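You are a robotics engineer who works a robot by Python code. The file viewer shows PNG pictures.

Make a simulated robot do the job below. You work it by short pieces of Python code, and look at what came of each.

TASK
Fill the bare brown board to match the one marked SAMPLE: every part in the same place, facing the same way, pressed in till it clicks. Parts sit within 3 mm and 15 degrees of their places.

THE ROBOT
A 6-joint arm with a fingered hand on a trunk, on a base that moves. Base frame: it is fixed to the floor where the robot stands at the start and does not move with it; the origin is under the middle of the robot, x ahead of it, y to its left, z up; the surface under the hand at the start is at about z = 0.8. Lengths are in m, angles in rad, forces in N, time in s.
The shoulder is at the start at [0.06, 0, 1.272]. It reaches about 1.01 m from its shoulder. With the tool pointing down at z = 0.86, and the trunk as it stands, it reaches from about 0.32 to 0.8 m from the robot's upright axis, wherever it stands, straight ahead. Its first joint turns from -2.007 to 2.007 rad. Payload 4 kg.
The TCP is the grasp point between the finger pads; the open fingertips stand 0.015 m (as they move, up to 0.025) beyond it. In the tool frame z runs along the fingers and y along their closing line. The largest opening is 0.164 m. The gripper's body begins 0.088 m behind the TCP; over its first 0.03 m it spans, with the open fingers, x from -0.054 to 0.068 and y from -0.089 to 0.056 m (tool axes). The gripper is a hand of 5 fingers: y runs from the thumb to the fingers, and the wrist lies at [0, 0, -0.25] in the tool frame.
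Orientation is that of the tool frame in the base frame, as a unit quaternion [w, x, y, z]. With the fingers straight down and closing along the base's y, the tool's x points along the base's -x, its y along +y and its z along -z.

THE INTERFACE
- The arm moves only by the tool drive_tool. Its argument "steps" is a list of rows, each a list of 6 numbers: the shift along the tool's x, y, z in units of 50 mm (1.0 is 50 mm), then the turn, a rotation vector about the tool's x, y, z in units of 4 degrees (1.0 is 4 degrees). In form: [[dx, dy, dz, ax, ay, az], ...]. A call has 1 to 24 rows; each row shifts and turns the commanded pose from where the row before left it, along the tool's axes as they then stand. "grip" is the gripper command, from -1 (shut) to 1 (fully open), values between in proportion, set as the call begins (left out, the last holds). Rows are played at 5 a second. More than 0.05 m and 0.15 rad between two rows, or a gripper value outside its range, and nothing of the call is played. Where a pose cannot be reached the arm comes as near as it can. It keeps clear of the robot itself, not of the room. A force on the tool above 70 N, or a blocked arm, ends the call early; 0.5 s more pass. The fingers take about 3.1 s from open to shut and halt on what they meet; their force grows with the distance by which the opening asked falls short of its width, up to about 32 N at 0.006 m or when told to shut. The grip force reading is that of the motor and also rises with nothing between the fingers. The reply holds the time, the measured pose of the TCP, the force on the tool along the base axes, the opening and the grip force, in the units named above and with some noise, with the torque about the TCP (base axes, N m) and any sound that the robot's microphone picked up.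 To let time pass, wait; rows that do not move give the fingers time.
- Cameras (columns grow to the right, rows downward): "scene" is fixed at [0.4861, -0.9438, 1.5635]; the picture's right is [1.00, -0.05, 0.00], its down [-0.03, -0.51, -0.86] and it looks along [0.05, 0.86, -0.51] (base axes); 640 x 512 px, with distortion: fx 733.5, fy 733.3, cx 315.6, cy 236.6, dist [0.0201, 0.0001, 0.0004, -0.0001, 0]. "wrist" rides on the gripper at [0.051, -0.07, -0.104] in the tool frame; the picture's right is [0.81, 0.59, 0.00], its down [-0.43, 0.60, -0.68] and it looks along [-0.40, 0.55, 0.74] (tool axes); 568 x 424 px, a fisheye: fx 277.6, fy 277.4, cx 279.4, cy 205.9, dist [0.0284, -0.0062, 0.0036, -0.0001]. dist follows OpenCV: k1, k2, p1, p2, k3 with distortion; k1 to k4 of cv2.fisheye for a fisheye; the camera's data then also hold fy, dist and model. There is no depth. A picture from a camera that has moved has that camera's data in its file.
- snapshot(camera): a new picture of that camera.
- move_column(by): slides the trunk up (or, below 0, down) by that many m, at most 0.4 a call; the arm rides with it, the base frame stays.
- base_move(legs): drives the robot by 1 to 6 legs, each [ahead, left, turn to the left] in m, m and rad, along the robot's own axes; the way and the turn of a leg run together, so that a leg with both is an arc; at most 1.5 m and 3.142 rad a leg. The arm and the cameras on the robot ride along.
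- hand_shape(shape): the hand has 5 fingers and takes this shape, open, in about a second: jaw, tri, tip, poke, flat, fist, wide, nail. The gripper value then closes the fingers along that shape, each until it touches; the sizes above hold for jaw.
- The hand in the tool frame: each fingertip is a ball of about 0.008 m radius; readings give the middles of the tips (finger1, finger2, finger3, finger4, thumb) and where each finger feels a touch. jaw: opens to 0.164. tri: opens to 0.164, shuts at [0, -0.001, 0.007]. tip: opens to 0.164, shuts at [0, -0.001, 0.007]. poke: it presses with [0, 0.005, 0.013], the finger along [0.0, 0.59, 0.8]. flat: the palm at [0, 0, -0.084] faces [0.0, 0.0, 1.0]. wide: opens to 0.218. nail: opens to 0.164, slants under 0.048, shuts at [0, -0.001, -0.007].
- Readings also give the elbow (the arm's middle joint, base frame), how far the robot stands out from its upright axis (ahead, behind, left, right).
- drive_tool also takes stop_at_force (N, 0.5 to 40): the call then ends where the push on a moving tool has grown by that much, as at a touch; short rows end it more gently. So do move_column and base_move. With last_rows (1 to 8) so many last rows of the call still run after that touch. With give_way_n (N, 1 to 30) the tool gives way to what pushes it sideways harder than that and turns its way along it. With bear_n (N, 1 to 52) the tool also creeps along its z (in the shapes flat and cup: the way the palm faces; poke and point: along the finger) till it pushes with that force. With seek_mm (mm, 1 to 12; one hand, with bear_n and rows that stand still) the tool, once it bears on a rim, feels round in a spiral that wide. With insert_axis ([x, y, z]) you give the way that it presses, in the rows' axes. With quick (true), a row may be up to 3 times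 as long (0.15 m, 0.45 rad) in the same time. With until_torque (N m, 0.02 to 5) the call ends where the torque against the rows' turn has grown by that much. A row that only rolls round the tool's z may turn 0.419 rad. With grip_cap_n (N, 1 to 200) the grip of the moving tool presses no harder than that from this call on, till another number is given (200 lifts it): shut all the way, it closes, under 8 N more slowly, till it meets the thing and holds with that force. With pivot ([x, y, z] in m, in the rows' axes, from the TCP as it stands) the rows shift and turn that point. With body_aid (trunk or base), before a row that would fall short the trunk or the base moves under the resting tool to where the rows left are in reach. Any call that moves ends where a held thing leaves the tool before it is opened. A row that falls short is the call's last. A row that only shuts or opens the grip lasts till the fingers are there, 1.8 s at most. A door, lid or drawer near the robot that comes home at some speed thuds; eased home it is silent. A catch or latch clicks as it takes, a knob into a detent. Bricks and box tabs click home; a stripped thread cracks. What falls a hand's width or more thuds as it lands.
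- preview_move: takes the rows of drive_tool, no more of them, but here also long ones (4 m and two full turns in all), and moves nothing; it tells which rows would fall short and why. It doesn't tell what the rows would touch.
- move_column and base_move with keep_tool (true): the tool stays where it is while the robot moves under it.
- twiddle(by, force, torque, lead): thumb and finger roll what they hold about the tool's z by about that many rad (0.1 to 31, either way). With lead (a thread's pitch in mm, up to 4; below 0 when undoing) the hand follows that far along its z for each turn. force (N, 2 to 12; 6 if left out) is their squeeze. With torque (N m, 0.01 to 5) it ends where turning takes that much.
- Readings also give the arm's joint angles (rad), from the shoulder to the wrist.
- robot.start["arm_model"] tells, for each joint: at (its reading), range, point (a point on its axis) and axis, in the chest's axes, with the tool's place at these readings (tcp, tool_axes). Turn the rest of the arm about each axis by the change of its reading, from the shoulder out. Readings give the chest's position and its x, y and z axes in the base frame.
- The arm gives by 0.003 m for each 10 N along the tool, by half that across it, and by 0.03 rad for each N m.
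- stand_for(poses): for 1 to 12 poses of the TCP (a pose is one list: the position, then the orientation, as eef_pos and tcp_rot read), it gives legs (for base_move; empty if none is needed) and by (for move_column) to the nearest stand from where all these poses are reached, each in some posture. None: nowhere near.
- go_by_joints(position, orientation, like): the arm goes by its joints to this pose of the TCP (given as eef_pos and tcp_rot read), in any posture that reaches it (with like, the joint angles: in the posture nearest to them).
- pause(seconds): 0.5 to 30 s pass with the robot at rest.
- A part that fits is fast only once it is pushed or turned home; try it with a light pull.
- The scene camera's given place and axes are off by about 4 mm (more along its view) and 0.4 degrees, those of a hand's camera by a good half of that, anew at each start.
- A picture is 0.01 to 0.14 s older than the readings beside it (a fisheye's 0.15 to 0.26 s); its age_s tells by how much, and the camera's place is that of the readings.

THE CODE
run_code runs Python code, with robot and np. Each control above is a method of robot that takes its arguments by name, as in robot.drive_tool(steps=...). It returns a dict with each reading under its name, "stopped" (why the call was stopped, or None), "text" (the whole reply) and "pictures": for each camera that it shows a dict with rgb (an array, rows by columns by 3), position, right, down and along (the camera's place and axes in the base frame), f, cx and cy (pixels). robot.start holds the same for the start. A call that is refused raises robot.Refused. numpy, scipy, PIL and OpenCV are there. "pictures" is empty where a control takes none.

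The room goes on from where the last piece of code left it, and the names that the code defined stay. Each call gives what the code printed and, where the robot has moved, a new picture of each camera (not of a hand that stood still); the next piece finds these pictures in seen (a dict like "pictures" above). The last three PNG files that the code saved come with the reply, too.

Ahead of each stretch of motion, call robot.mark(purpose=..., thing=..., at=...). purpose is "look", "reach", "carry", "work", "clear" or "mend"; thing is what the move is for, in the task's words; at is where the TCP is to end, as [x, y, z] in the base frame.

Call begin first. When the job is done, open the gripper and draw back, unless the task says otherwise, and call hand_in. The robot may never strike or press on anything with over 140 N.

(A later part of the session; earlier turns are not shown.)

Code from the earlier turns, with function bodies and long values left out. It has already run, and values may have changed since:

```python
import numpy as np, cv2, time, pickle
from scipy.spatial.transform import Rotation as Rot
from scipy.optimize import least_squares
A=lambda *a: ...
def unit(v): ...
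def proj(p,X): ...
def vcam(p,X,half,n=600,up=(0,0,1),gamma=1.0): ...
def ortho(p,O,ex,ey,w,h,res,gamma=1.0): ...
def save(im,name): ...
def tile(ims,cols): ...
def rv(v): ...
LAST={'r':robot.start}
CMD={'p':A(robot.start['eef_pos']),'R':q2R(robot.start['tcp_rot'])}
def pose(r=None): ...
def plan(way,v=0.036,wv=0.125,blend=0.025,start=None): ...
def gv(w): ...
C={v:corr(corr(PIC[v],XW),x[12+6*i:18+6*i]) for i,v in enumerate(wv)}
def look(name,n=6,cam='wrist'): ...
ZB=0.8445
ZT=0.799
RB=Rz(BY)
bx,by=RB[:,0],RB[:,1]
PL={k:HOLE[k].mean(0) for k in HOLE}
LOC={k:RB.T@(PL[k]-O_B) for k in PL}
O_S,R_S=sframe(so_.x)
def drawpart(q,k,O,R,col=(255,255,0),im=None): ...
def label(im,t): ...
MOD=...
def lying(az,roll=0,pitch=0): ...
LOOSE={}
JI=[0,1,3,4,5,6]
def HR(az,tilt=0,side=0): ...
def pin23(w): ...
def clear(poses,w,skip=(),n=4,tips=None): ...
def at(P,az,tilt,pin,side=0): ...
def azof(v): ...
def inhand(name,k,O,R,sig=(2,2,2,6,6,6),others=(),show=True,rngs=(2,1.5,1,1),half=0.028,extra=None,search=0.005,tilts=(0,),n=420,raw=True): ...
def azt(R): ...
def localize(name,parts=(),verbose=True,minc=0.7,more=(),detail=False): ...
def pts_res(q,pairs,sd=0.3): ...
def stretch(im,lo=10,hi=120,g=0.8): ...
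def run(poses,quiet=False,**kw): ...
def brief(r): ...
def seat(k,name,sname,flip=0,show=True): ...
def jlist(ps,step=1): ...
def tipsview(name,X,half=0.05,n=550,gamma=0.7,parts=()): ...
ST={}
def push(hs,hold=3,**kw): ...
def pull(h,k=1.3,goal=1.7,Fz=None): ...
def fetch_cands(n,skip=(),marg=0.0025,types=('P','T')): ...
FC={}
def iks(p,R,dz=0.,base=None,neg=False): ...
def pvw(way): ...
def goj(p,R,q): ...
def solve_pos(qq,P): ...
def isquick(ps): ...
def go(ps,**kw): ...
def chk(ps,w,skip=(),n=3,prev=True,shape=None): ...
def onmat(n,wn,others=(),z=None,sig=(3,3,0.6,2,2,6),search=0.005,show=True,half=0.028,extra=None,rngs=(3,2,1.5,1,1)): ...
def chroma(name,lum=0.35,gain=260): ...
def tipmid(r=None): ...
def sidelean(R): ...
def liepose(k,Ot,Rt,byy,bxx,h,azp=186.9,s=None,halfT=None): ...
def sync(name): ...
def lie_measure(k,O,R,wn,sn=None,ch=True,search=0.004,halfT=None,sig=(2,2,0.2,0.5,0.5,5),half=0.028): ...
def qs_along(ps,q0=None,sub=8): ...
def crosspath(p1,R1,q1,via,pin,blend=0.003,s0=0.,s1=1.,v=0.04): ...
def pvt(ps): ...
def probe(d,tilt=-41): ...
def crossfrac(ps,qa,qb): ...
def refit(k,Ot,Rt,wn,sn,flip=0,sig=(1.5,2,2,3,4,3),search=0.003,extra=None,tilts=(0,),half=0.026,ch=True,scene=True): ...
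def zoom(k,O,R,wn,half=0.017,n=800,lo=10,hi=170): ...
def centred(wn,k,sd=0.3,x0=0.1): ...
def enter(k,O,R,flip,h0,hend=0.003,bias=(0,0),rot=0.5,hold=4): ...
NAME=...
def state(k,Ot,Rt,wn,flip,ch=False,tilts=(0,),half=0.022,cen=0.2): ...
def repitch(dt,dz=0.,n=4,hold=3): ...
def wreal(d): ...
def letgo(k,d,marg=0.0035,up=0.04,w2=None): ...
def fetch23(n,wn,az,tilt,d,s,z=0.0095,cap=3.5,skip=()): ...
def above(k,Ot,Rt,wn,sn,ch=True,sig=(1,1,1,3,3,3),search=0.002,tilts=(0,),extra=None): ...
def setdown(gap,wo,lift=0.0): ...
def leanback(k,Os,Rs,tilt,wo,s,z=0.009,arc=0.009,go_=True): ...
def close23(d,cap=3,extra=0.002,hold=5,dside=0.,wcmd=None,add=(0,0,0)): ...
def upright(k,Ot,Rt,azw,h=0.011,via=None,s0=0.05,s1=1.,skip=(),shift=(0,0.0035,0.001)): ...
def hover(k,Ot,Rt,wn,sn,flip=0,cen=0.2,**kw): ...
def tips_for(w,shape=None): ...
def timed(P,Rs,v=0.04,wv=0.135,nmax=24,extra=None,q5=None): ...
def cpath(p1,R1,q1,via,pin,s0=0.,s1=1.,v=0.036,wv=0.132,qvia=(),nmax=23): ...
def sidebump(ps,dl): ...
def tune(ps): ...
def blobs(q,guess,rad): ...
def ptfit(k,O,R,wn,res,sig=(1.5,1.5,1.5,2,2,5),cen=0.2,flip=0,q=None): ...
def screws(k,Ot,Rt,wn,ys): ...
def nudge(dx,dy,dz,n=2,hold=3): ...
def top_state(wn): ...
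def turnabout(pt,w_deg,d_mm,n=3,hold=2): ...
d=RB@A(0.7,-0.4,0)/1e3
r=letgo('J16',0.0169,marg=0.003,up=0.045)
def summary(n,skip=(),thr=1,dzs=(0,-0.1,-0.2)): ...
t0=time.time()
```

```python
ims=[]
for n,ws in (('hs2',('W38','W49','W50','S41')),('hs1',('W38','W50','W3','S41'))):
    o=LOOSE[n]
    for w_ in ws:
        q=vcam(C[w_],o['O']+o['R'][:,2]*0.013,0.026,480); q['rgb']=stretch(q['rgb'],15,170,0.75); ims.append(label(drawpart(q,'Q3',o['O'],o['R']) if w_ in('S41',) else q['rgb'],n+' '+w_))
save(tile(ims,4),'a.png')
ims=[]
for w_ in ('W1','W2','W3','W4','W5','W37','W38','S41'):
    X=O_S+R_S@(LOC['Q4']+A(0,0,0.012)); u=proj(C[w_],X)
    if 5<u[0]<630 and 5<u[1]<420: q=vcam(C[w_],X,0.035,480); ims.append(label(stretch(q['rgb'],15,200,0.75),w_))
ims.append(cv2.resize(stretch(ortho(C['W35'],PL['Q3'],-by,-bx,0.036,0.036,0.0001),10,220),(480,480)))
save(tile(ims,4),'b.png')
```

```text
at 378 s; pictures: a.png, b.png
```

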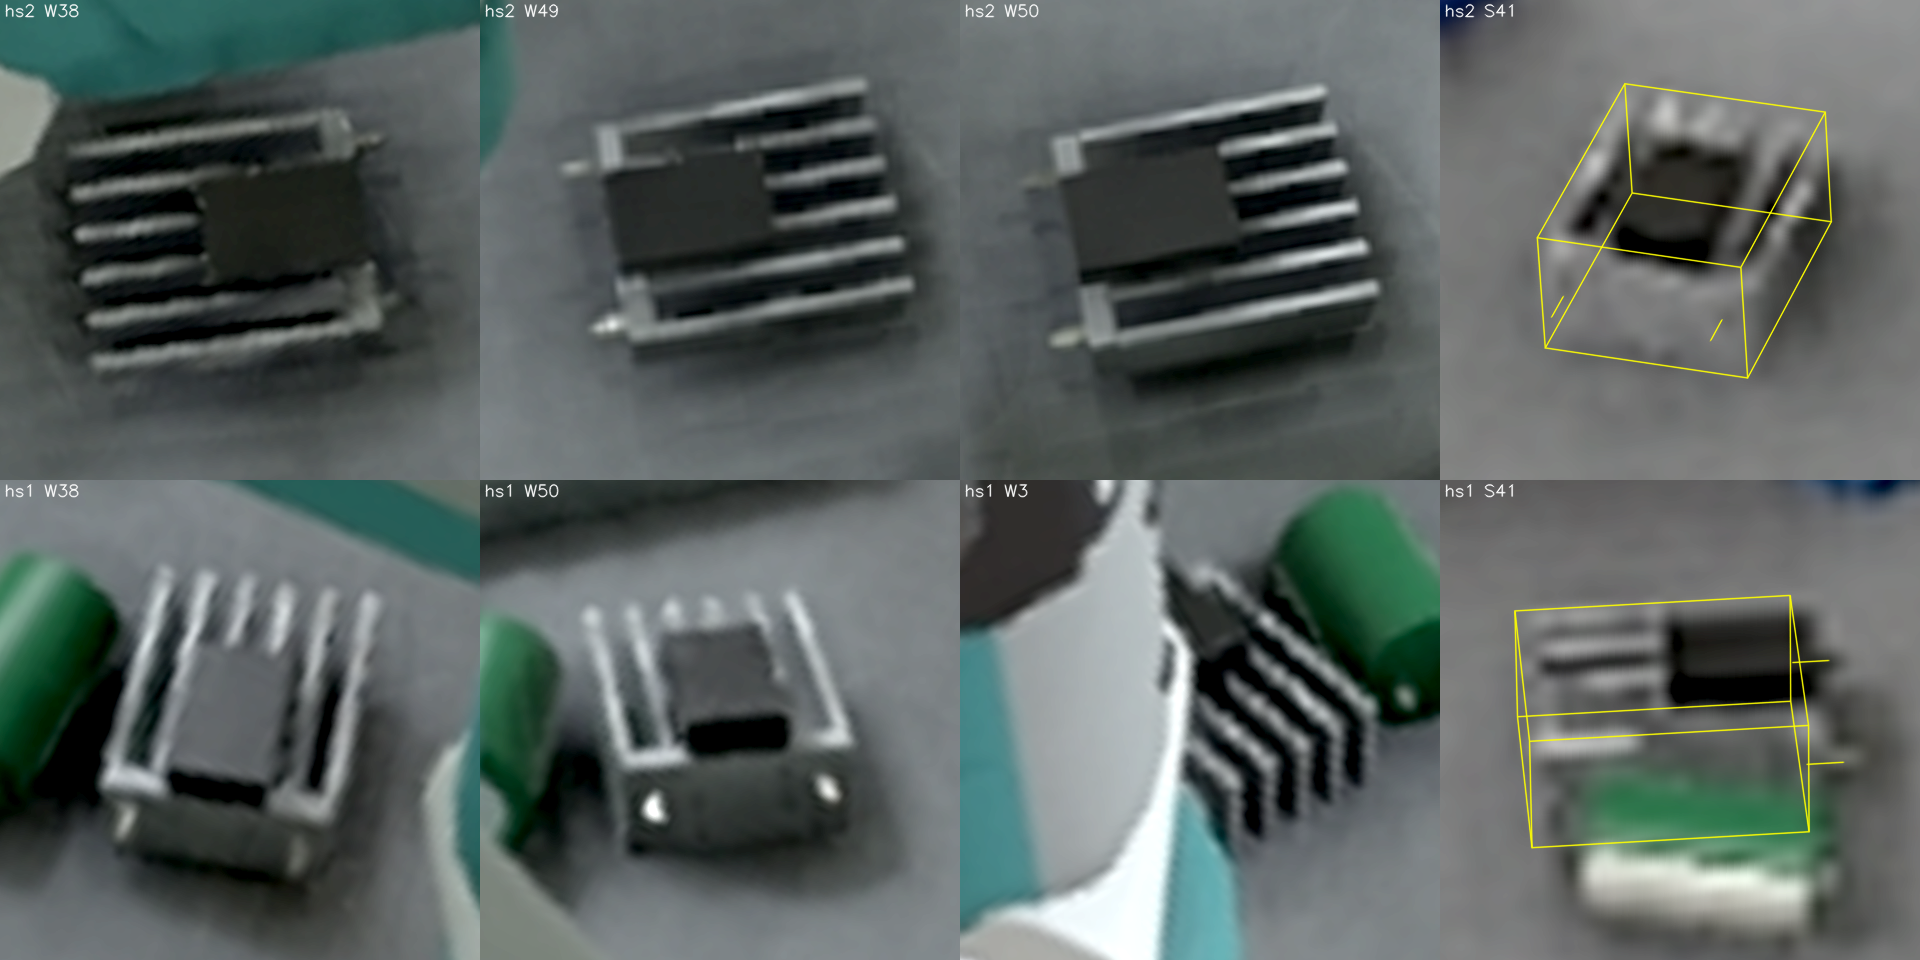

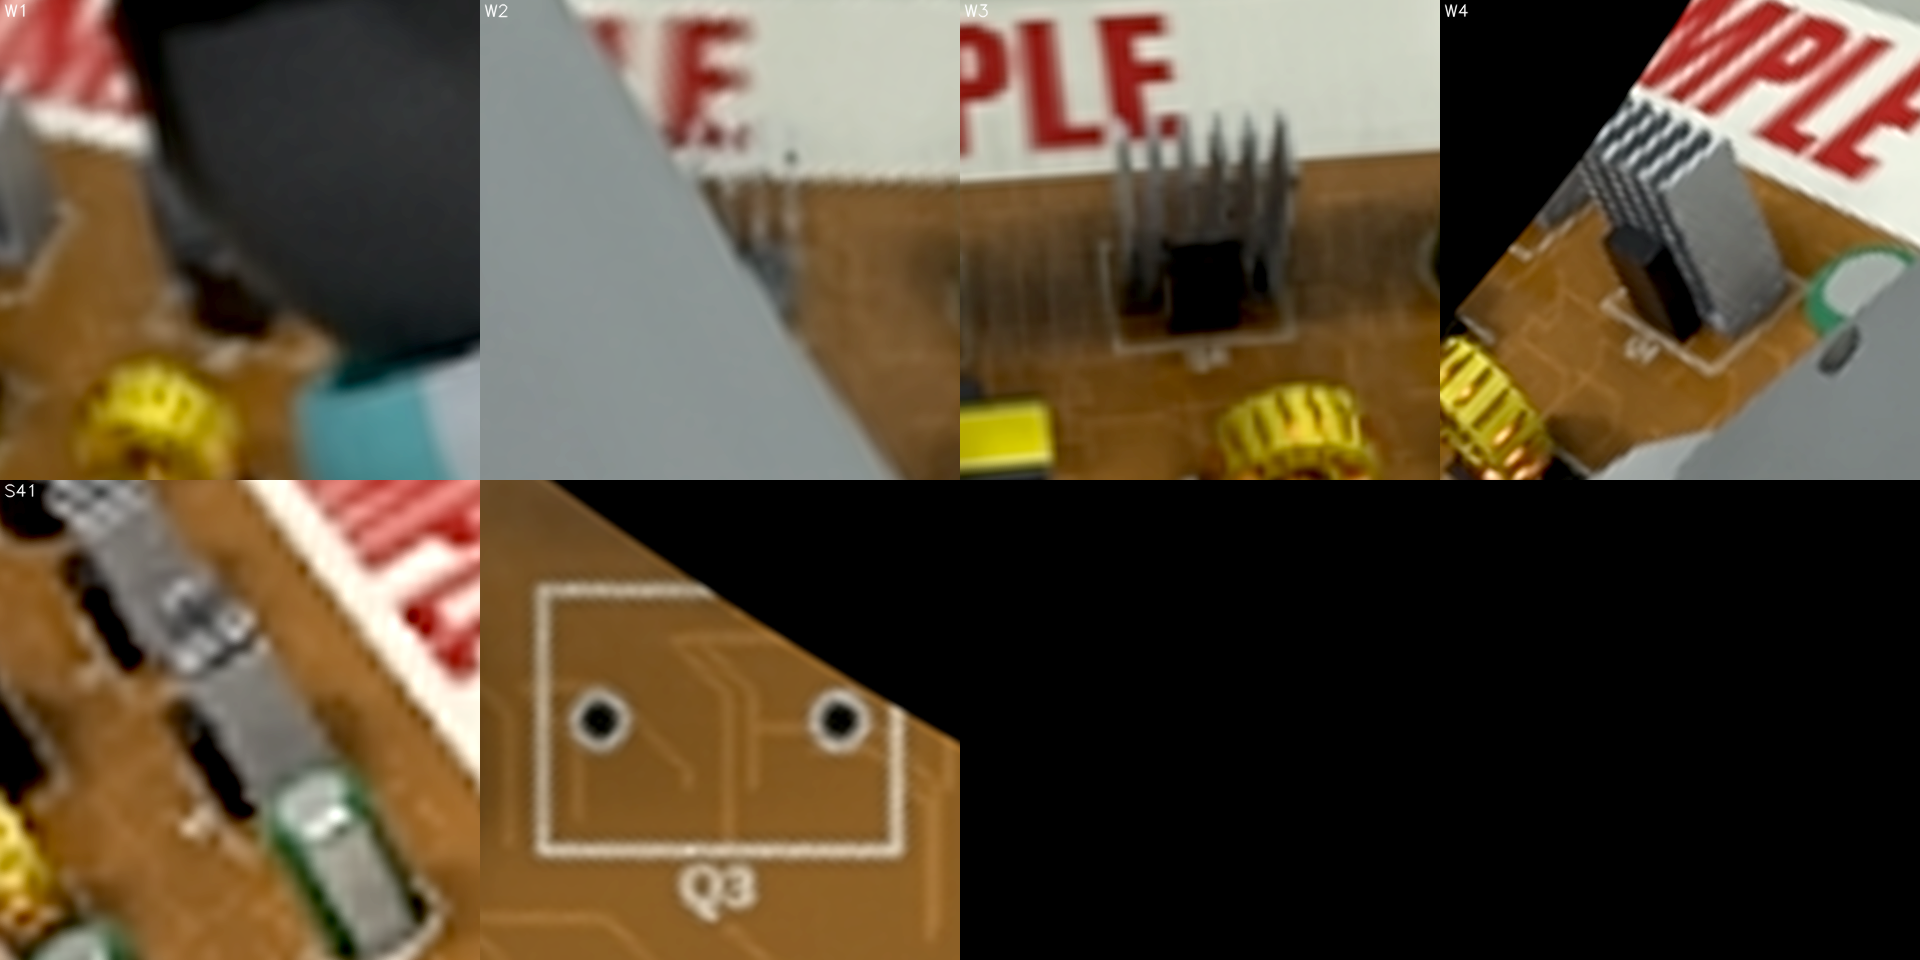

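```python
def qv(n,w_): o=LOOSE[n]; return vcam(C[w_],o['O']+o['R'][:,2]*0.013,0.026,480)
qa,qb,qc=qv('hs2','W50'),qv('hs1','W50'),qv('hs2','W38')
# dims: T body thickness, hw, h, tt transistor top, tw, th, pin x, pin len ; x measured from the underside
def obsA(d):
    T,hw,h,tt,tw,th,px,pl=d
    return [((T,hw,0),(93,139)),((T,-hw,0),(128,347)),((T,hw,h),(365,85)),((T,-hw,h),(420,293)),((0,-hw,h),(412,327)),((tt,tw,0),(100,180)),((tt,tw,th),(258,150)),((tt,-tw,th),(280,243)),((tt,-tw,0),(122,272)),((px,9,-pl),(65,183)),((px,-9,-pl),(90,342))]
def obsB(d):
    T,hw,h,tt,tw,th,px,pl=d
    return [((T,hw,0),(142,282)),((T,-hw,0),(373,260)),((0,hw,0),(147,372)),((0,-hw,0),(368,348)),((tt,tw,0),(208,242)),((tt,-tw,0),(308,233)),((tt,tw,th),(185,150)),((tt,-tw,th),(285,140)),((T,hw,h),(105,127)),((T,-hw,h),(318,112)),((px,9,-pl),(175,334)),((px,-9,-pl),(351,316))]
def posez(n,x):
    o=LOOSE[n]; return A(o['O'][0]+x[0]/1e3,o['O'][1]+x[1]/1e3,ZT+x[3]/1e3),lying(azof(o['R'][:,2])+x[2])
for n,q,ob in (('hs2',qa,obsA),('hs1',qb,obsB)):
    O,R=posez(n,[0,0,0,0]); print(n,R[:,0],np.round(proj(q,O+A([a for a,b in ob([12.3,11.6,30,16.3,5,16,8.15,4])][:2])/1e3@R.T)))
def f(x):
    d=x[:8]; r=[]
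    for n,q,ob,xx in (('hs2',qa,obsA,x[8:12]),('hs1',qb,obsB,x[12:16])):
        O,R=posez(n,xx); o=ob(d); r.append(pts_res(q,o)(O,R)); r.append([xx[3]/1.0])
    return np.concatenate(r)
so=least_squares(f,np.r_[12.3,11.6,30,16.3,5,16,8.15,4,np.zeros(8)]); print(np.round(so.x,2),np.round(np.sqrt(np.diag(np.linalg.inv(so.jac.T@so.jac))),2),np.round(so.fun,1))
```

```text
hs2 [-0. -0.  1.] [[135. 348.]
 [ 99. 142.]]
hs1 [ 0. -0.  1.] [[373. 258.]
 [150. 283.]]
[  8.6  -10.3   26.1   12.44  -4.48  14.66   2.7    1.78   5.25  -4.52  -0.01  23.19  26.01  -8.22   0.72  23.46] [0.31 0.11 0.27 0.31 0.11 0.24 0.38 0.23 0.3  0.22 0.37 0.84 1.06 0.34 0.45 0.84] [ -1.3  -1.   -0.8   0.5   0.5   0.6  -0.5   0.4  -1.5  -1.4  -1.7  -0.9   0.2  -0.6  -0.4  -0.5  -3.5  -0.   13.9  55.1  -3.6 -52.5  23.2   1.    1.7   0.9
   0.2   0.2  -2.2   1.4  -3.2   0.8   0.6   1.3  -0.1  -1.    0.6  -2.2   0.5  -0.9   0.1  -2.   -2.   56.7  -2.  -55.8  10.6  23.5]
at 378 s; pictures: none, as the robot has not moved
```

```python
def f(x):
    d=x[:8]; r=[]
    for n,q,ob,xx in (('hs2',qa,obsA,x[8:12]),('hs1',qb,obsB,x[12:16])):
        O,R=posez(n,xx); o=[((a[0],-a[1],a[2]),b) for a,b in ob(d)]; r.append(pts_res(q,o)(O,R)); r.append([xx[3]/1.0])
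    return np.concatenate(r)
so=least_squares(f,np.r_[12.3,11.6,30,16.3,5,16,8.15,4,np.zeros(8)]); print(np.round(so.x,2),np.round(np.sqrt(np.diag(np.linalg.inv(so.jac.T@so.jac))),2),np.round(so.fun,1))
```

```text
[11.55 12.   30.02 16.12  5.23 16.61  7.84  4.11 -0.51 -0.12  0.64  0.36 -0.6  -0.26 -1.15  0.14] [0.31 0.11 0.26 0.31 0.11 0.24 0.38 0.23 0.29 0.22 0.31 0.84 1.05 0.34 0.38 0.84] [ 0.1 -0.4  1.8  1.1  0.6  0.8  0.2  0.1 -1.5 -0.5  0.  -0.5  0.3 -0.5  0.1 -0.3 -1.7  0.5 -0.4  0.3  0.5 -0.7  0.4  0.1  0.5 -0.2  0.4 -0.7 -0.1  0.3  0.3
 -0.2 -0.4  0.4 -0.6 -0.2  0.6 -1.6  1.1  1.3 -0.4 -0.  -1.5  0.9 -0.1  0.   0.2  0.1]
at 378 s; pictures: none, as the robot has not moved
```

```python
for k in ('Q3','Q4'): MOD[k]['g']=[('b',-3.9,8.1,-11.7,11.7,0,30),('b',-8.1,-3.9,-5.1,5.1,0,16.4)]
for n,xx in (('hs2',so.x[8:12]),('hs1',so.x[12:16])):
    O,R=posez(n,xx); O[2]=ZT+0.0081; LOOSE[n].update(O=O,R=lying(azof(R[:,2]),180))
LOOSE['hs2']['for']='Q3'; LOOSE['hs1']['for']='Q4'
def scan(n,az,tilts,s,wo,z=0.0095,skip=()):
    o=LOOSE[n]; P=o['O']+o['R'][:,2]*s; P[2]=ZT+z; pin=pin23(wo)
    for tilt in tilts:
        p,R=at(P,az,tilt,pin); q,m=iks(p,R); print(tilt,clear([(p,R),(p+A(0,0,0.02),R),(p+A(0,0,0.04),R)],wo,skip=[n,'table']+list(skip),n=3),None if q is None else np.round(q[JI],2),round(m,2))
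    return P,pin
wo=wreal(0.0234+0.008); az=azof(LOOSE['hs2']['R'][:,2])
P,pin=scan('hs2',az,(2,6,10),0.014,wo)
p,R=at(P+A(0,0,0.035),az,5,pin); q1,m=iks(p,R); P0=CMD['p']+CMD['R']@pin
ps=cpath(p,R,q1,[(0.25,A(0.45,0.2,0.925)),(0.5,A(0.62,0.03,0.925)),(0.8,A(0.80,0.03,0.895))],pin,s1=0.9,v=0.04)
chk(ps+[at(P,az,5,pin)],wo,skip=['hs2','table'],n=4)
```

```text
2 [(9.7, 'blk2', 'f3.1', 0), (10.8, 'hs1', 'f1.0', 0), (19.8, 'blu2', 'f2.1', 0)] [-0.06  1.72  0.61 -0.03  0.83 -0.84] 0.57
6 [(9.0, 'blk2', 'f3.1', 0), (14.5, 'hs1', 'f1.0', 0), (18.7, 'blu2', 'f2.1', 0)] [-0.08  1.81  0.44 -0.09  0.97 -0.79] 0.4
10 [(8.2, 'blk2', 'f3.1', 0), (17.6, 'blu2', 'f2.1', 0), (18.6, 'hs1', 'f1.0', 0)] None -9
21 rows, max 39 mm 0.13 rad clear [(9.2, 'blk2', 'f3.1', 20), (13.6, 'hs1', 'f1.0', 20), (19.0, 'blu2', 'f2.1', 20), (26.1, 'grn1', 'f1.0', 20)]
  preview: every row is in reach
at 378 s; pictures: scene, wrist
```

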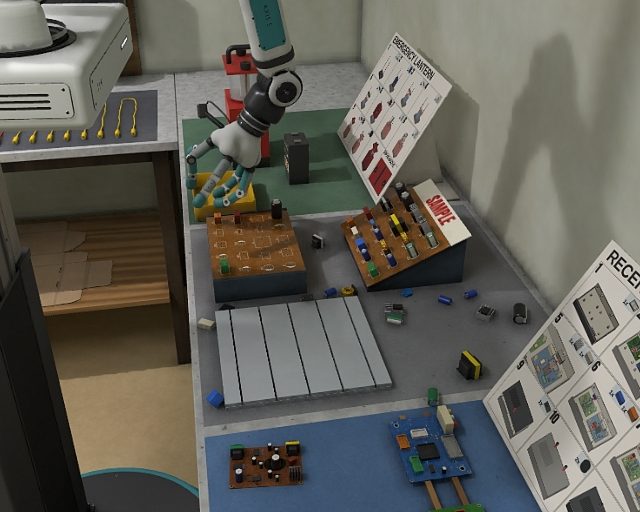

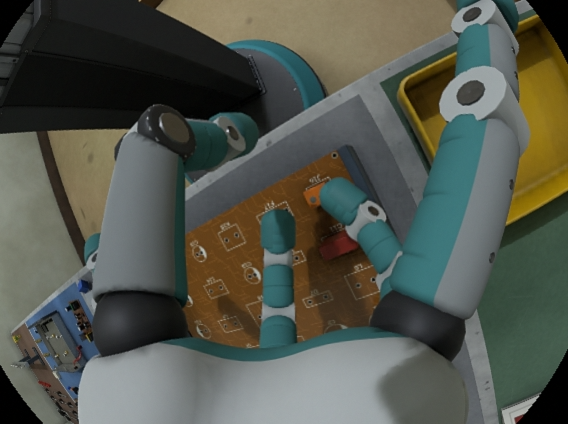

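```python
p,R=at(P+A(0,0,0.035),az,2,pin); q1,m=iks(p,R)
ps=cpath(p,R,q1,[(0.25,A(0.45,0.2,0.925)),(0.5,A(0.62,0.03,0.925)),(0.8,A(0.80,0.03,0.895))],pin,s1=0.9,v=0.04)
chk(ps,wo,skip=['hs2','table'],n=2,prev=False)
robot.mark(purpose='reach',thing=NAME['Q3'],at=list(p)); r=go(ps,grip=gv(wo))
look('W63',10); look('S42',6,'scene')
ims=onmat('hs2','W63',[],sig=(3,3,0.4,1,1,4),show=False)
for n in ('blk2','blu2','blu1'):
    keep=dict(LOOSE[n]); ims+=onmat(n,'W63',show=False,half=0.028)[:1]; LOOSE[n]=keep
save(tile(ims,5),'a.png')
```

```text
20 rows, max 39 mm 0.13 rad clear [(29.1, 'bJ16', 'f2.0', 0), (30.6, 'blk2', 'f3.0', 19)]
t 382.1 p [0.8228 0.0485 0.8649] err [ 6.8 10.9 13.3] F [1.1, -0.3, 0.9] w 0.0595 gf 0.0  {}
  q [-0.08, 1.534, 0.0, 0.852, -0.035, 0.745, -0.846]
hs2 centre [0.8359 0.0646 0.8071] moved [1.  1.8 0. ] az 53.7 pitch -0.4 roll 0.1 score 0.50
blk2 centre [0.8911 0.0524 0.8098] moved [1.8 1.7 0.3] az -104.2 pitch -3.1 roll 0.5 score 0.55
blu2 centre [0.8231 0.1202 0.8048] moved [ 1.   1.9 -0. ] az -155.1 pitch -2.1 roll -0.2 score 0.43
blu1 centre [0.7733 0.1057 0.8047] moved [ 1.5  1.6 -0.1] az 144.7 pitch 1.3 roll -0.7 score 0.49
at 382 s; pictures: scene, wrist, a.png
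```

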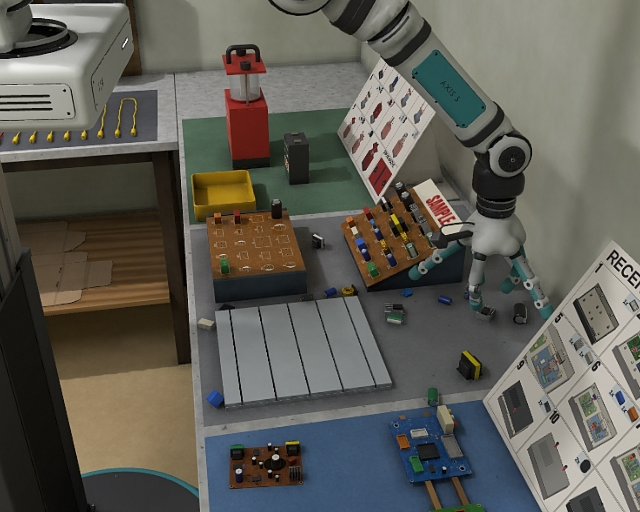

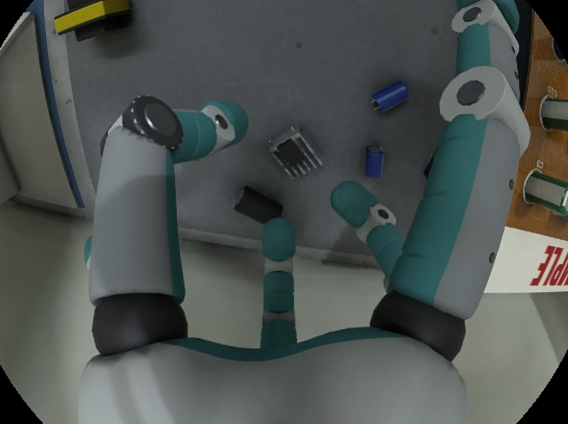

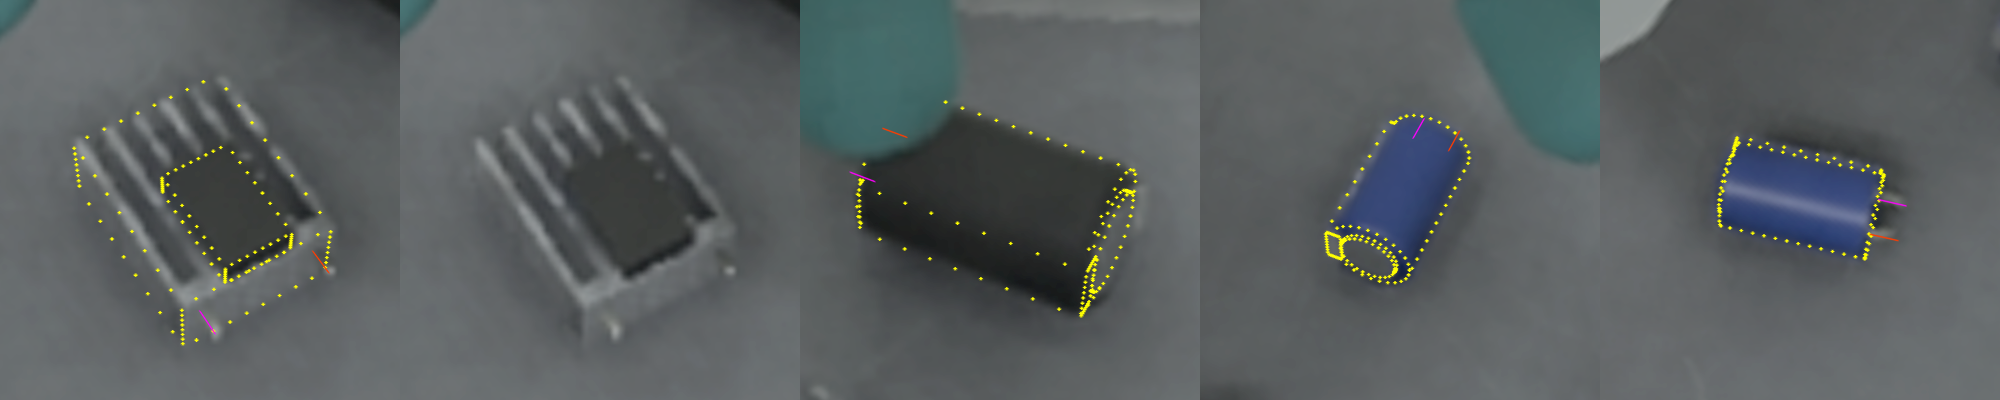

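```python
def roterr(r=None): return np.degrees(Rot.from_matrix(pose(r)[1]@CMD['R'].T).as_rotvec())
print('rot err now',roterr())
_brief=brief
def brief(r):
    p,R=pose(r); tc={i+1:np.round(A(t)*1e3,1).tolist() for i,t in enumerate(r.get('touch') or []) if t is not None}
    print('t',r['t'],'p',p,'err',np.round((p-CMD['p'])*1e3,1),'rot',np.round(roterr(r),1),'F',r.get('mean force',r['wrist_force']),'w',r['width'],'gf',r['grasp_force'],('STOP '+r['stopped']) if r['stopped'] else '',('HEARD '+r['heard']) if r.get('heard') else '',tc or '')
CMD['R']=pose()[1]; sync('W63')
o=LOOSE['hs2']; az=azof(o['R'][:,2])
def down23(n,wn,az,tilt,s,z=0.0095,skip=(),P=None):
    o=LOOSE[n]
    if P is None: P=o['O']+o['R'][:,2]*s; P[2]=ZT+z
    R=HR(az,tilt); pT=P-R@tipmid(); e0=pose()[0]-CMD['p']
    ps=plan([(pT+A(0,0,0.015),R),(pT,R)],v=0.018,blend=0.008); chk(ps,LAST['r']['width'],skip=['table']+list(skip),prev=False)
    robot.mark(purpose='reach',thing=NAME[o.get('for',o['k'])],at=list(pT))
    return run(ps+[ps[-1]])
r=down23('hs2','W63',az,2,0.014,z=0.0105)
look('W64',8); O,R,Ot,Rt=inhand('W64','Q3',o['O'],o['R'],sig=(2,2,1,1,1,3),search=0.003,show=False)
print('tips in part',np.round((A(LAST['r']['fingertips'])[[1,2,4]]-Ot)@Rt*1e3,1).tolist())
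save(tipsview('W64',O+R[:,2]*0.014,half=0.04,n=600,parts=[('Q3',O,R)]),'a.png')
```

```text
rot err now [ 0.3126 -1.8317  1.2979]
5 rows, max 15 mm 0.01 rad clear [(2.2, 'hs2', 'f3.0', 4), (9.7, 'blk2', 'f3.1', 4), (11.7, 'hs1', 'f1.0', 4)]
t 383.3 p [0.816  0.0381 0.8175] err [-1.3 -1.7  0.5] rot [ 0.2  0.1 -0.2] F [0.5, 0.2, -0.5] w 0.0595 gf 0.1   
fit [-0.72 -0.38  1.4   0.72 -0.01 -2.16] sd [0.48 0.23 0.58 0.43 0.63 0.94] n [123]
 score 0.51 base [0.8246 0.0543 0.8082] axis [ 0.602   0.7985 -0.0061] yaz 143.0 | tool: base [ 0.1 15.9  9.9] axis [-0.0125  0.9996 -0.0282]
tips in part [[-4.8, 21.8, 13.8], [-1.4, -22.4, 14.9], [-4.5, -1.2, -53.4]]
at 383 s; pictures: scene, wrist, a.png
```

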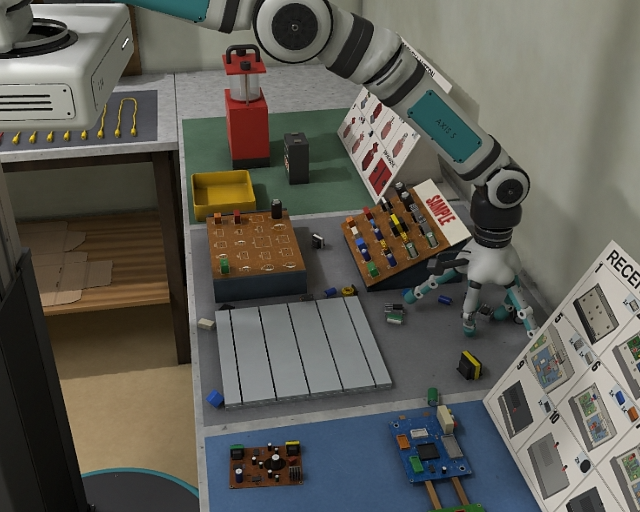

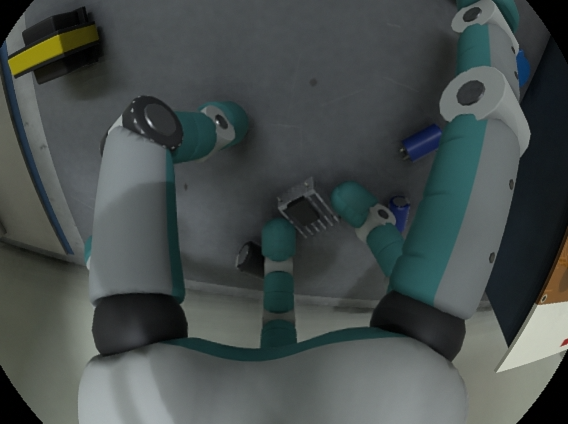

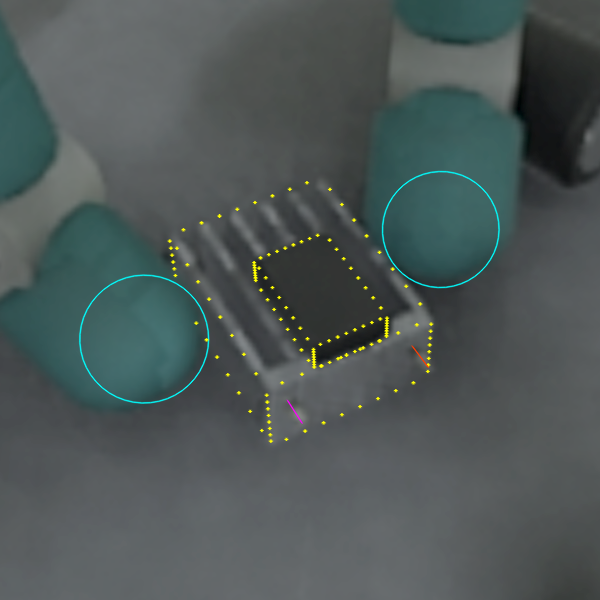

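```python
r=close23(0.0234,4.5,add=(0,0,-0.0018),extra=0.0035,hold=6)
look('W65',8); O,R,Ot,Rt=inhand('W65','Q3',O,R,sig=(2,2,1,2,2,3),search=0.003,show=False,extra=centred('W65','Q3'))
print('tips in part',np.round((A(LAST['r']['fingertips'])[[1,2,4]]-Ot)@Rt*1e3,1).tolist())
save(tipsview('W65',O+R[:,2]*0.014,half=0.04,n=600,parts=[('Q3',O,R)]),'a.png')
LOOSE.pop('hs2'); sync('W65')
p,R1,Os,Rs=liepose('Q3',Ot,Rt,12,-87,0.008,halfT=0.0081); q1,m=iks(p,R1); print(azt(R1),sidelean(R1),q1,m)
pin=tipmid(); P0=CMD['p']+CMD['R']@pin; P1=p+R1@pin
ps=cpath(p,R1,q1,[(0.12,P0+A(-0.004,-0.004,0.045)),(0.42,A(0.62,0.02,0.90)),(0.72,A(0.41,0.18,0.905)),(0.88,P1+A(0,-0.005,0.025))],pin,s0=0.1,s1=0.9,v=0.038)
chk(ps,0.04); print(jlist(ps,3))
```

```text
t 385.4 p [0.8225 0.0453 0.8151] err [ 0.3 -1.1  0.2] rot [ 0.3 -0.  -0.2] F [-0.1, -1.9, 1.4] w 0.0385 gf 4.4   {2: [11.8, 21.0, 6.8], 3: [-11.6, 19.4, 7.4]}
  tips [[18.4, 19.7, 6.4], [-17.5, 20.2, 5.9], [-0.2, -20.8, 4.9]]
fit [-0.42 -0.25  1.1   0.4  -0.28  1.29] sd [0.35 0.17 0.44 0.46 0.78 0.88] n [112]
 score 0.48 base [0.8251 0.0516 0.8091] axis [ 0.6074  0.7944 -0.0011] yaz 142.6 | tool: base [0.5 6.  5.7] axis [-0.0178  0.9993 -0.0312]
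tips in part [[0.9, 18.1, 13.4], [0.9, -17.8, 14.5], [-1.6, -1.2, -26.7]]
(-172.08240566015598, 1.7754631139966366) 0.8818197132817862 [-0.8777  1.1367  0.      2.0636 -2.7172  0.0791  0.3158] 0.14516786651084024
23 rows, max 38 mm 0.13 rad clear [(4.6, 'table', 'f3.0', 0), (6.0, 'board', 'f3.0', 22), (10.7, 'bC11', 'f4.0', 22)]
  preview: every row is in reach
[[-0.08  1.72  0.58 -0.03  0.87 -0.83]
 [-0.15  1.47  0.97 -0.35  0.78 -0.7 ]
 [-0.23  1.24  1.49 -0.79  0.65 -0.51]
 [-0.3   1.11  1.9  -1.24  0.52 -0.32]
 [-0.46  1.05  2.12 -1.59  0.41 -0.17]
 [-0.66  1.02  2.23 -1.89  0.32 -0.04]
 [-0.81  1.01  2.24 -2.28  0.21  0.13]
 [-0.88  1.1   2.09 -2.72  0.08  0.32]]
at 390 s; pictures: scene, wrist, a.png
```

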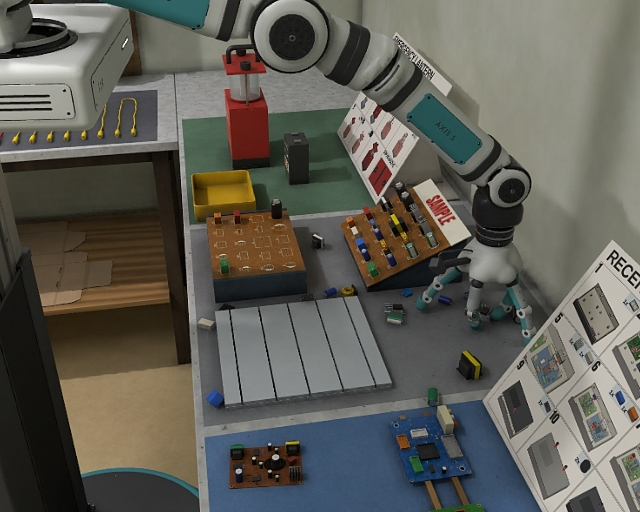

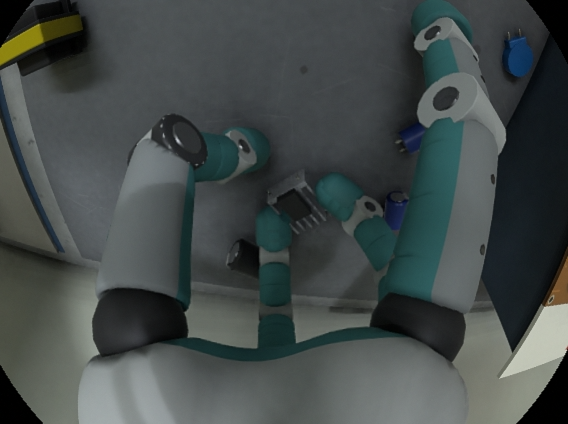

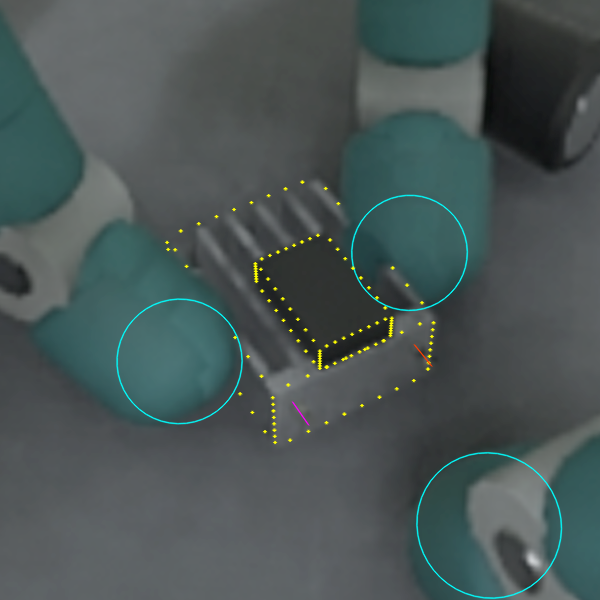

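```python
Ot=Ot+CMD['R'].T@unit(O-C['W65']['position'])*0.002
p,R1,Os,Rs=liepose('Q3',Ot,Rt,15,-87,0.008,halfT=0.0081); P1=p+R1@pin; R1=R1@rv([np.radians(5),0,0]); p=P1-R1@pin; q1,m=iks(p,R1); print(azt(R1),sidelean(R1),q1,m)
ps=cpath(p,R1,q1,[(0.12,P0+A(-0.004,-0.004,0.045)),(0.42,A(0.62,0.02,0.90)),(0.72,A(0.41,0.18,0.905)),(0.88,P1+A(0,-0.005,0.025))],pin,s0=0.1,s1=0.9,v=0.038)
chk(ps,0.04,prev=False); t=pvt(ps); print(t)
if t.startswith('every'):
    robot.mark(purpose='carry',thing=NAME['Q3'],at=list(p)); r=go(ps)
    O,R,Ot,Rt=above('Q3',Ot,Rt,'W66','S43',ch=False,tilts=(-6,0,6))
```

```text
(-172.08240566015598, 6.775463113996636) 0.8818197132817864 [-0.9254  1.1309  0.      2.1019 -2.617   0.19    0.2661] 0.24530589487165688
23 rows, max 38 mm 0.13 rad clear [(4.6, 'table', 'f3.0', 0), (7.4, 'board', 'f3.0', 22), (14.0, 'blk2', 'f3.1', 0)]
every row is in reach
t 396.9 p [0.3926 0.2696 0.8692] err [-1.4 -0.4 -0.6] rot [-0.1  0.1 -0.3] F [-1.1, -0.2, 0.1] w 0.0383 gf 4.8   {2: [11.7, 21.0, 5.6], 3: [-11.8, 19.7, 5.5]}
  q [-0.925, 1.133, 0.0, 2.107, -2.63, 0.195, 0.283]
localize n 10 ['C13', 'C19', 'C2', 'D7', 'L14', 'L9', 'Q3', 'T8'] shift mm [ 0.56  0.01 -1.47] rot mrad [-0.7  1.9 -1. ] px med 0.04 max 0.16
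hand-cmd [ 1.   2.1 -1. ]
 score 0.70 base [0.3891 0.271  0.8614] axis [-0.9876 -0.0942 -0.1251] yaz -84.5 | tool: base [0.2 6.8 6.7] axis [-0.0406  0.9991  0.0048]
  low point 5.0 mm tips 16.3 tips in part [-1.2  0.4 13.5]
at 403 s; pictures: scene, wrist, a.png
```

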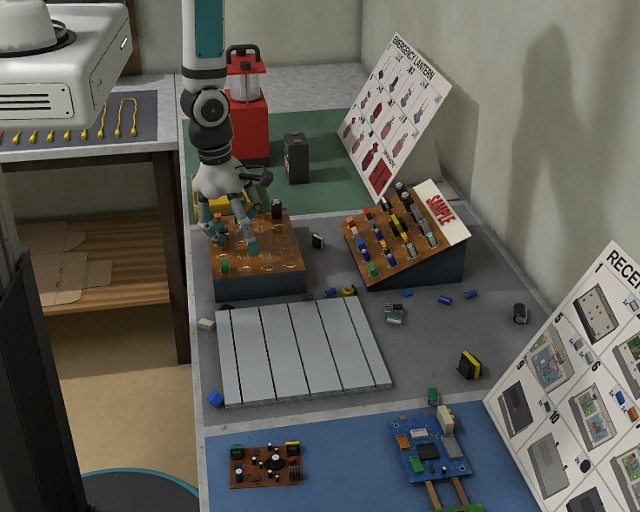

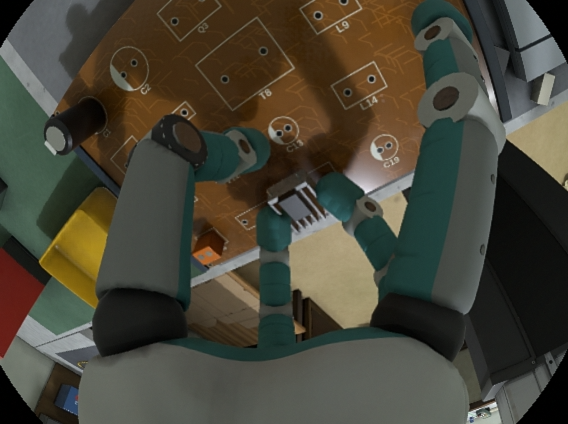

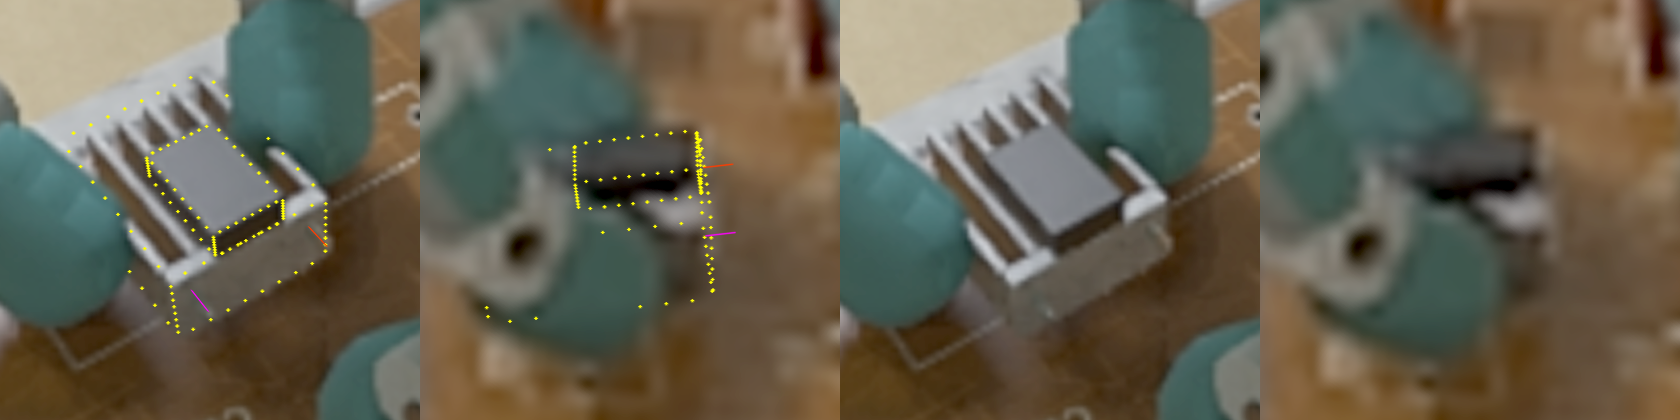

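```python
wo=wreal(0.0234+0.008)
robot.mark(purpose='carry',thing=NAME['Q3'],at=list(CMD['p']-A(0,0,0.0065)))
r=setdown(0.0065,wo,0.0005)
Os,Rs=lie_measure('Q3',O,lying(186,180),'W67','S44',ch=False,halfT=0.0081)
def leanback_pos(k,Os,Rs,tilt,wo,s,z=0.009,lift=0.04,out=0.012,neg=False,hend=0.0):
    pin=pin23(wo); azs=azof(Rs[:,2])+180; Pp=Os+Rs[:,2]*s; Pp[2]=ZB+z; P0=CMD['p']+CMD['R']@pin
    pb,Rb=at(Pp+A(0,0,hend),azs,tilt,pin); qb,mb=iks(pb,Rb,neg=neg); print('  q',np.round(qb,2),round(mb,2))
    ps=cpath(pb,Rb,qb,[(0.1,P0+A(0,0,0.02)),(0.45,Pp+A(0,0,lift)-bx*out),(0.85,Pp+A(0,0,0.016)-bx*0.003)],pin,s0=0.08,s1=0.88,wv=0.19)
    LOOSE['st']=dict(k=k,O=Os,R=Rs); chk(ps,wo,n=5,prev=False); print('  mid',clear(ps[2:-3],wo,n=3)); LOOSE.pop('st')
    t=pvt(ps); print('  ',t); return ps,Pp,t.startswith('every')
wo=wreal(0.0234+0.006)
ps,Pp,ok=leanback_pos('Q3',Os,Rs,-41.5,wo,0.0235,hend=0.001)
```

```text
t 404.5 p [0.3939 0.2725 0.8646] err [-1.1  0.4  2.1] rot [-0.1  0.  -0.3] F [-0.1, -1.2, -0.1] w 0.0383 gf 5.0   {2: [11.8, 19.8, 5.5], 3: [-12.2, 20.3, 6.1]}
t 406.0 p [0.4031 0.2719 0.8656] err [-2.  -1.7  1.4] rot [-0.1  0.  -0.3] F [0.4, -0.5, -0.6] w 0.0601 gf 0.0   
  tips [[23.3, 31.3, 6.8], [-23.0, 30.7, 7.0], [-0.4, -37.7, 7.5]]
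localize n 14 ['C13', 'C19', 'C2', 'L14', 'L9', 'Q3', 'T8', 'V12', 'm'] shift mm [1.42 0.25 0.48] rot mrad [-0.3  1.3 -0.3] px med 0.07 max 0.54
hand-cmd [0.1 0.1 0.7]
st centre [0.3731 0.2687 0.8527] moved [-1.  -0.7  0.1] az -173.1 pitch -0.2 roll -0.1 score 0.69
  in board frame [-63.2  16.3   8.2] tips [-75.8  16.6   9.8]
  q [-1.52  1.44  0.    2.08 -2.1   0.86 -2.64] 0.36
20 rows, max 13 mm 0.18 rad clear [(1.5, 'st', 'f2.0', 0), (2.0, 'board', 'f2.0', 19), (4.1, 'table', 'th.0', 19), (28.9, 'bJ16', 'th.0', 10), (29.1, 'bC11', 'f4.1', 0)]
  mid [(8.0, 'st', 'f3.0', 14), (17.2, 'board', 'f3.0', 14), (28.6, 'table', 'th.0', 14)]
   every row is in reach
at 406 s; pictures: scene, wrist, a.png
```

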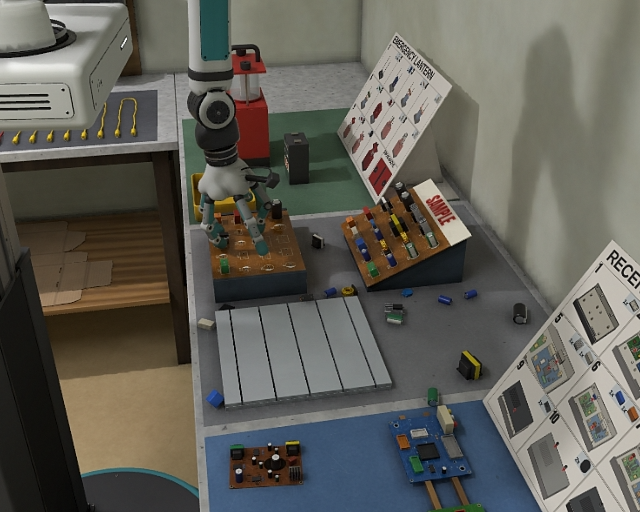

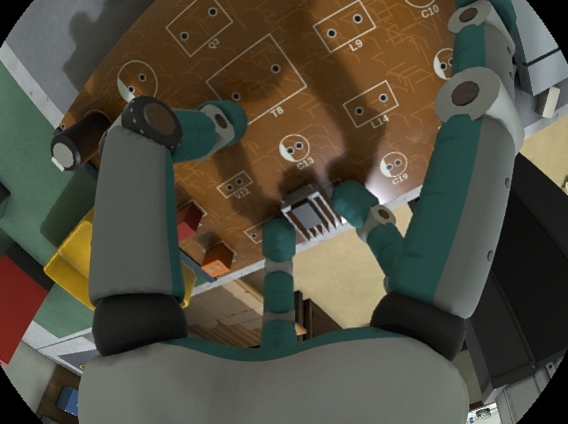

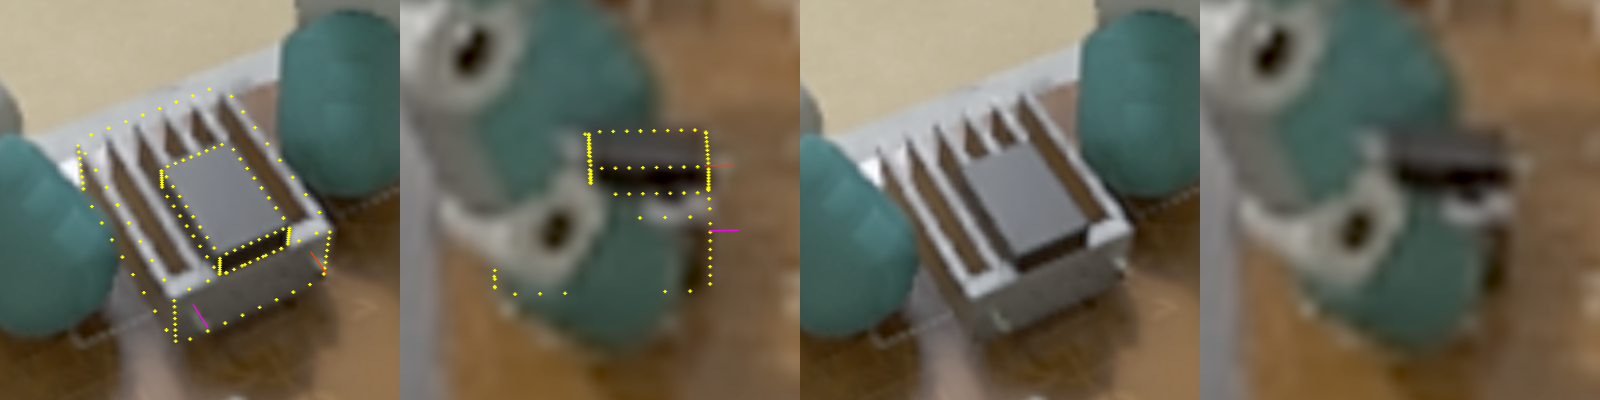

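```python
ps,Pp,ok=leanback_pos('Q3',Os,Rs,-41.5,wo,0.0235,hend=0.009)
if ok:
    robot.mark(purpose='reach',thing=NAME['Q3'],at=list(ps[-1][0])); r=go(ps+[ps[-1]],grip=gv(wo))
    look('W68',10); look('S45',8,'scene')
    O,R,Ot,Rt=inhand('W68','Q3',Os,Rs,sig=(1.0,2,2,0.5,0.5,1),search=0.003,show=False)
    print('tips in part',np.round((A(LAST['r']['fingertips'])[[1,2]]-Ot)@Rt*1e3,1).tolist())
    save(tile([tipsview('W68',Pp,half=0.035,n=600,parts=[('Q3',O,R)]),tipsview('S45',Pp,half=0.035,n=600,parts=[('Q3',Os,Rs)])],2),'a.png')
```

```text
q [-1.52  1.41  0.    2.1  -2.1   0.86 -2.64] 0.36
20 rows, max 13 mm 0.18 rad clear [(1.5, 'st', 'f2.0', 0), (5.7, 'board', 'f3.0', 0), (12.1, 'table', 'th.0', 19), (28.7, 'bJ16', 'th.0', 10), (29.0, 'bC11', 'f4.1', 0)]
  mid [(7.4, 'st', 'f3.0', 14), (16.4, 'board', 'f3.0', 14), (28.9, 'table', 'th.0', 14)]
   every row is in reach
t 411.1 p [0.3365 0.2617 0.8479] err [-1.8 -2.9 -0.4] rot [ 0.1 -0.1 -0.1] F [-0.2, -0.6, -0.9] w 0.0558 gf 0.1   
  q [-1.524, 1.415, 0.0, 2.108, -2.1, 0.862, -2.63]
fit [-0.59  0.21  0.42 -0.06 -0.01 -0.9 ] sd [0.82 0.19 0.14 0.39 0.37 0.58] n [119]
 score 0.59 base [0.3873 0.2698 0.8532] axis [-0.9927 -0.1205 -0.003 ] yaz -83.1 | tool: base [ 0.4 41.8 30.5] axis [-0.0021 -0.7483 -0.6633]
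tips in part [[-9.0, -20.8, 24.9], [-9.0, 22.4, 25.3]]
at 411 s; pictures: scene, wrist, a.png
```

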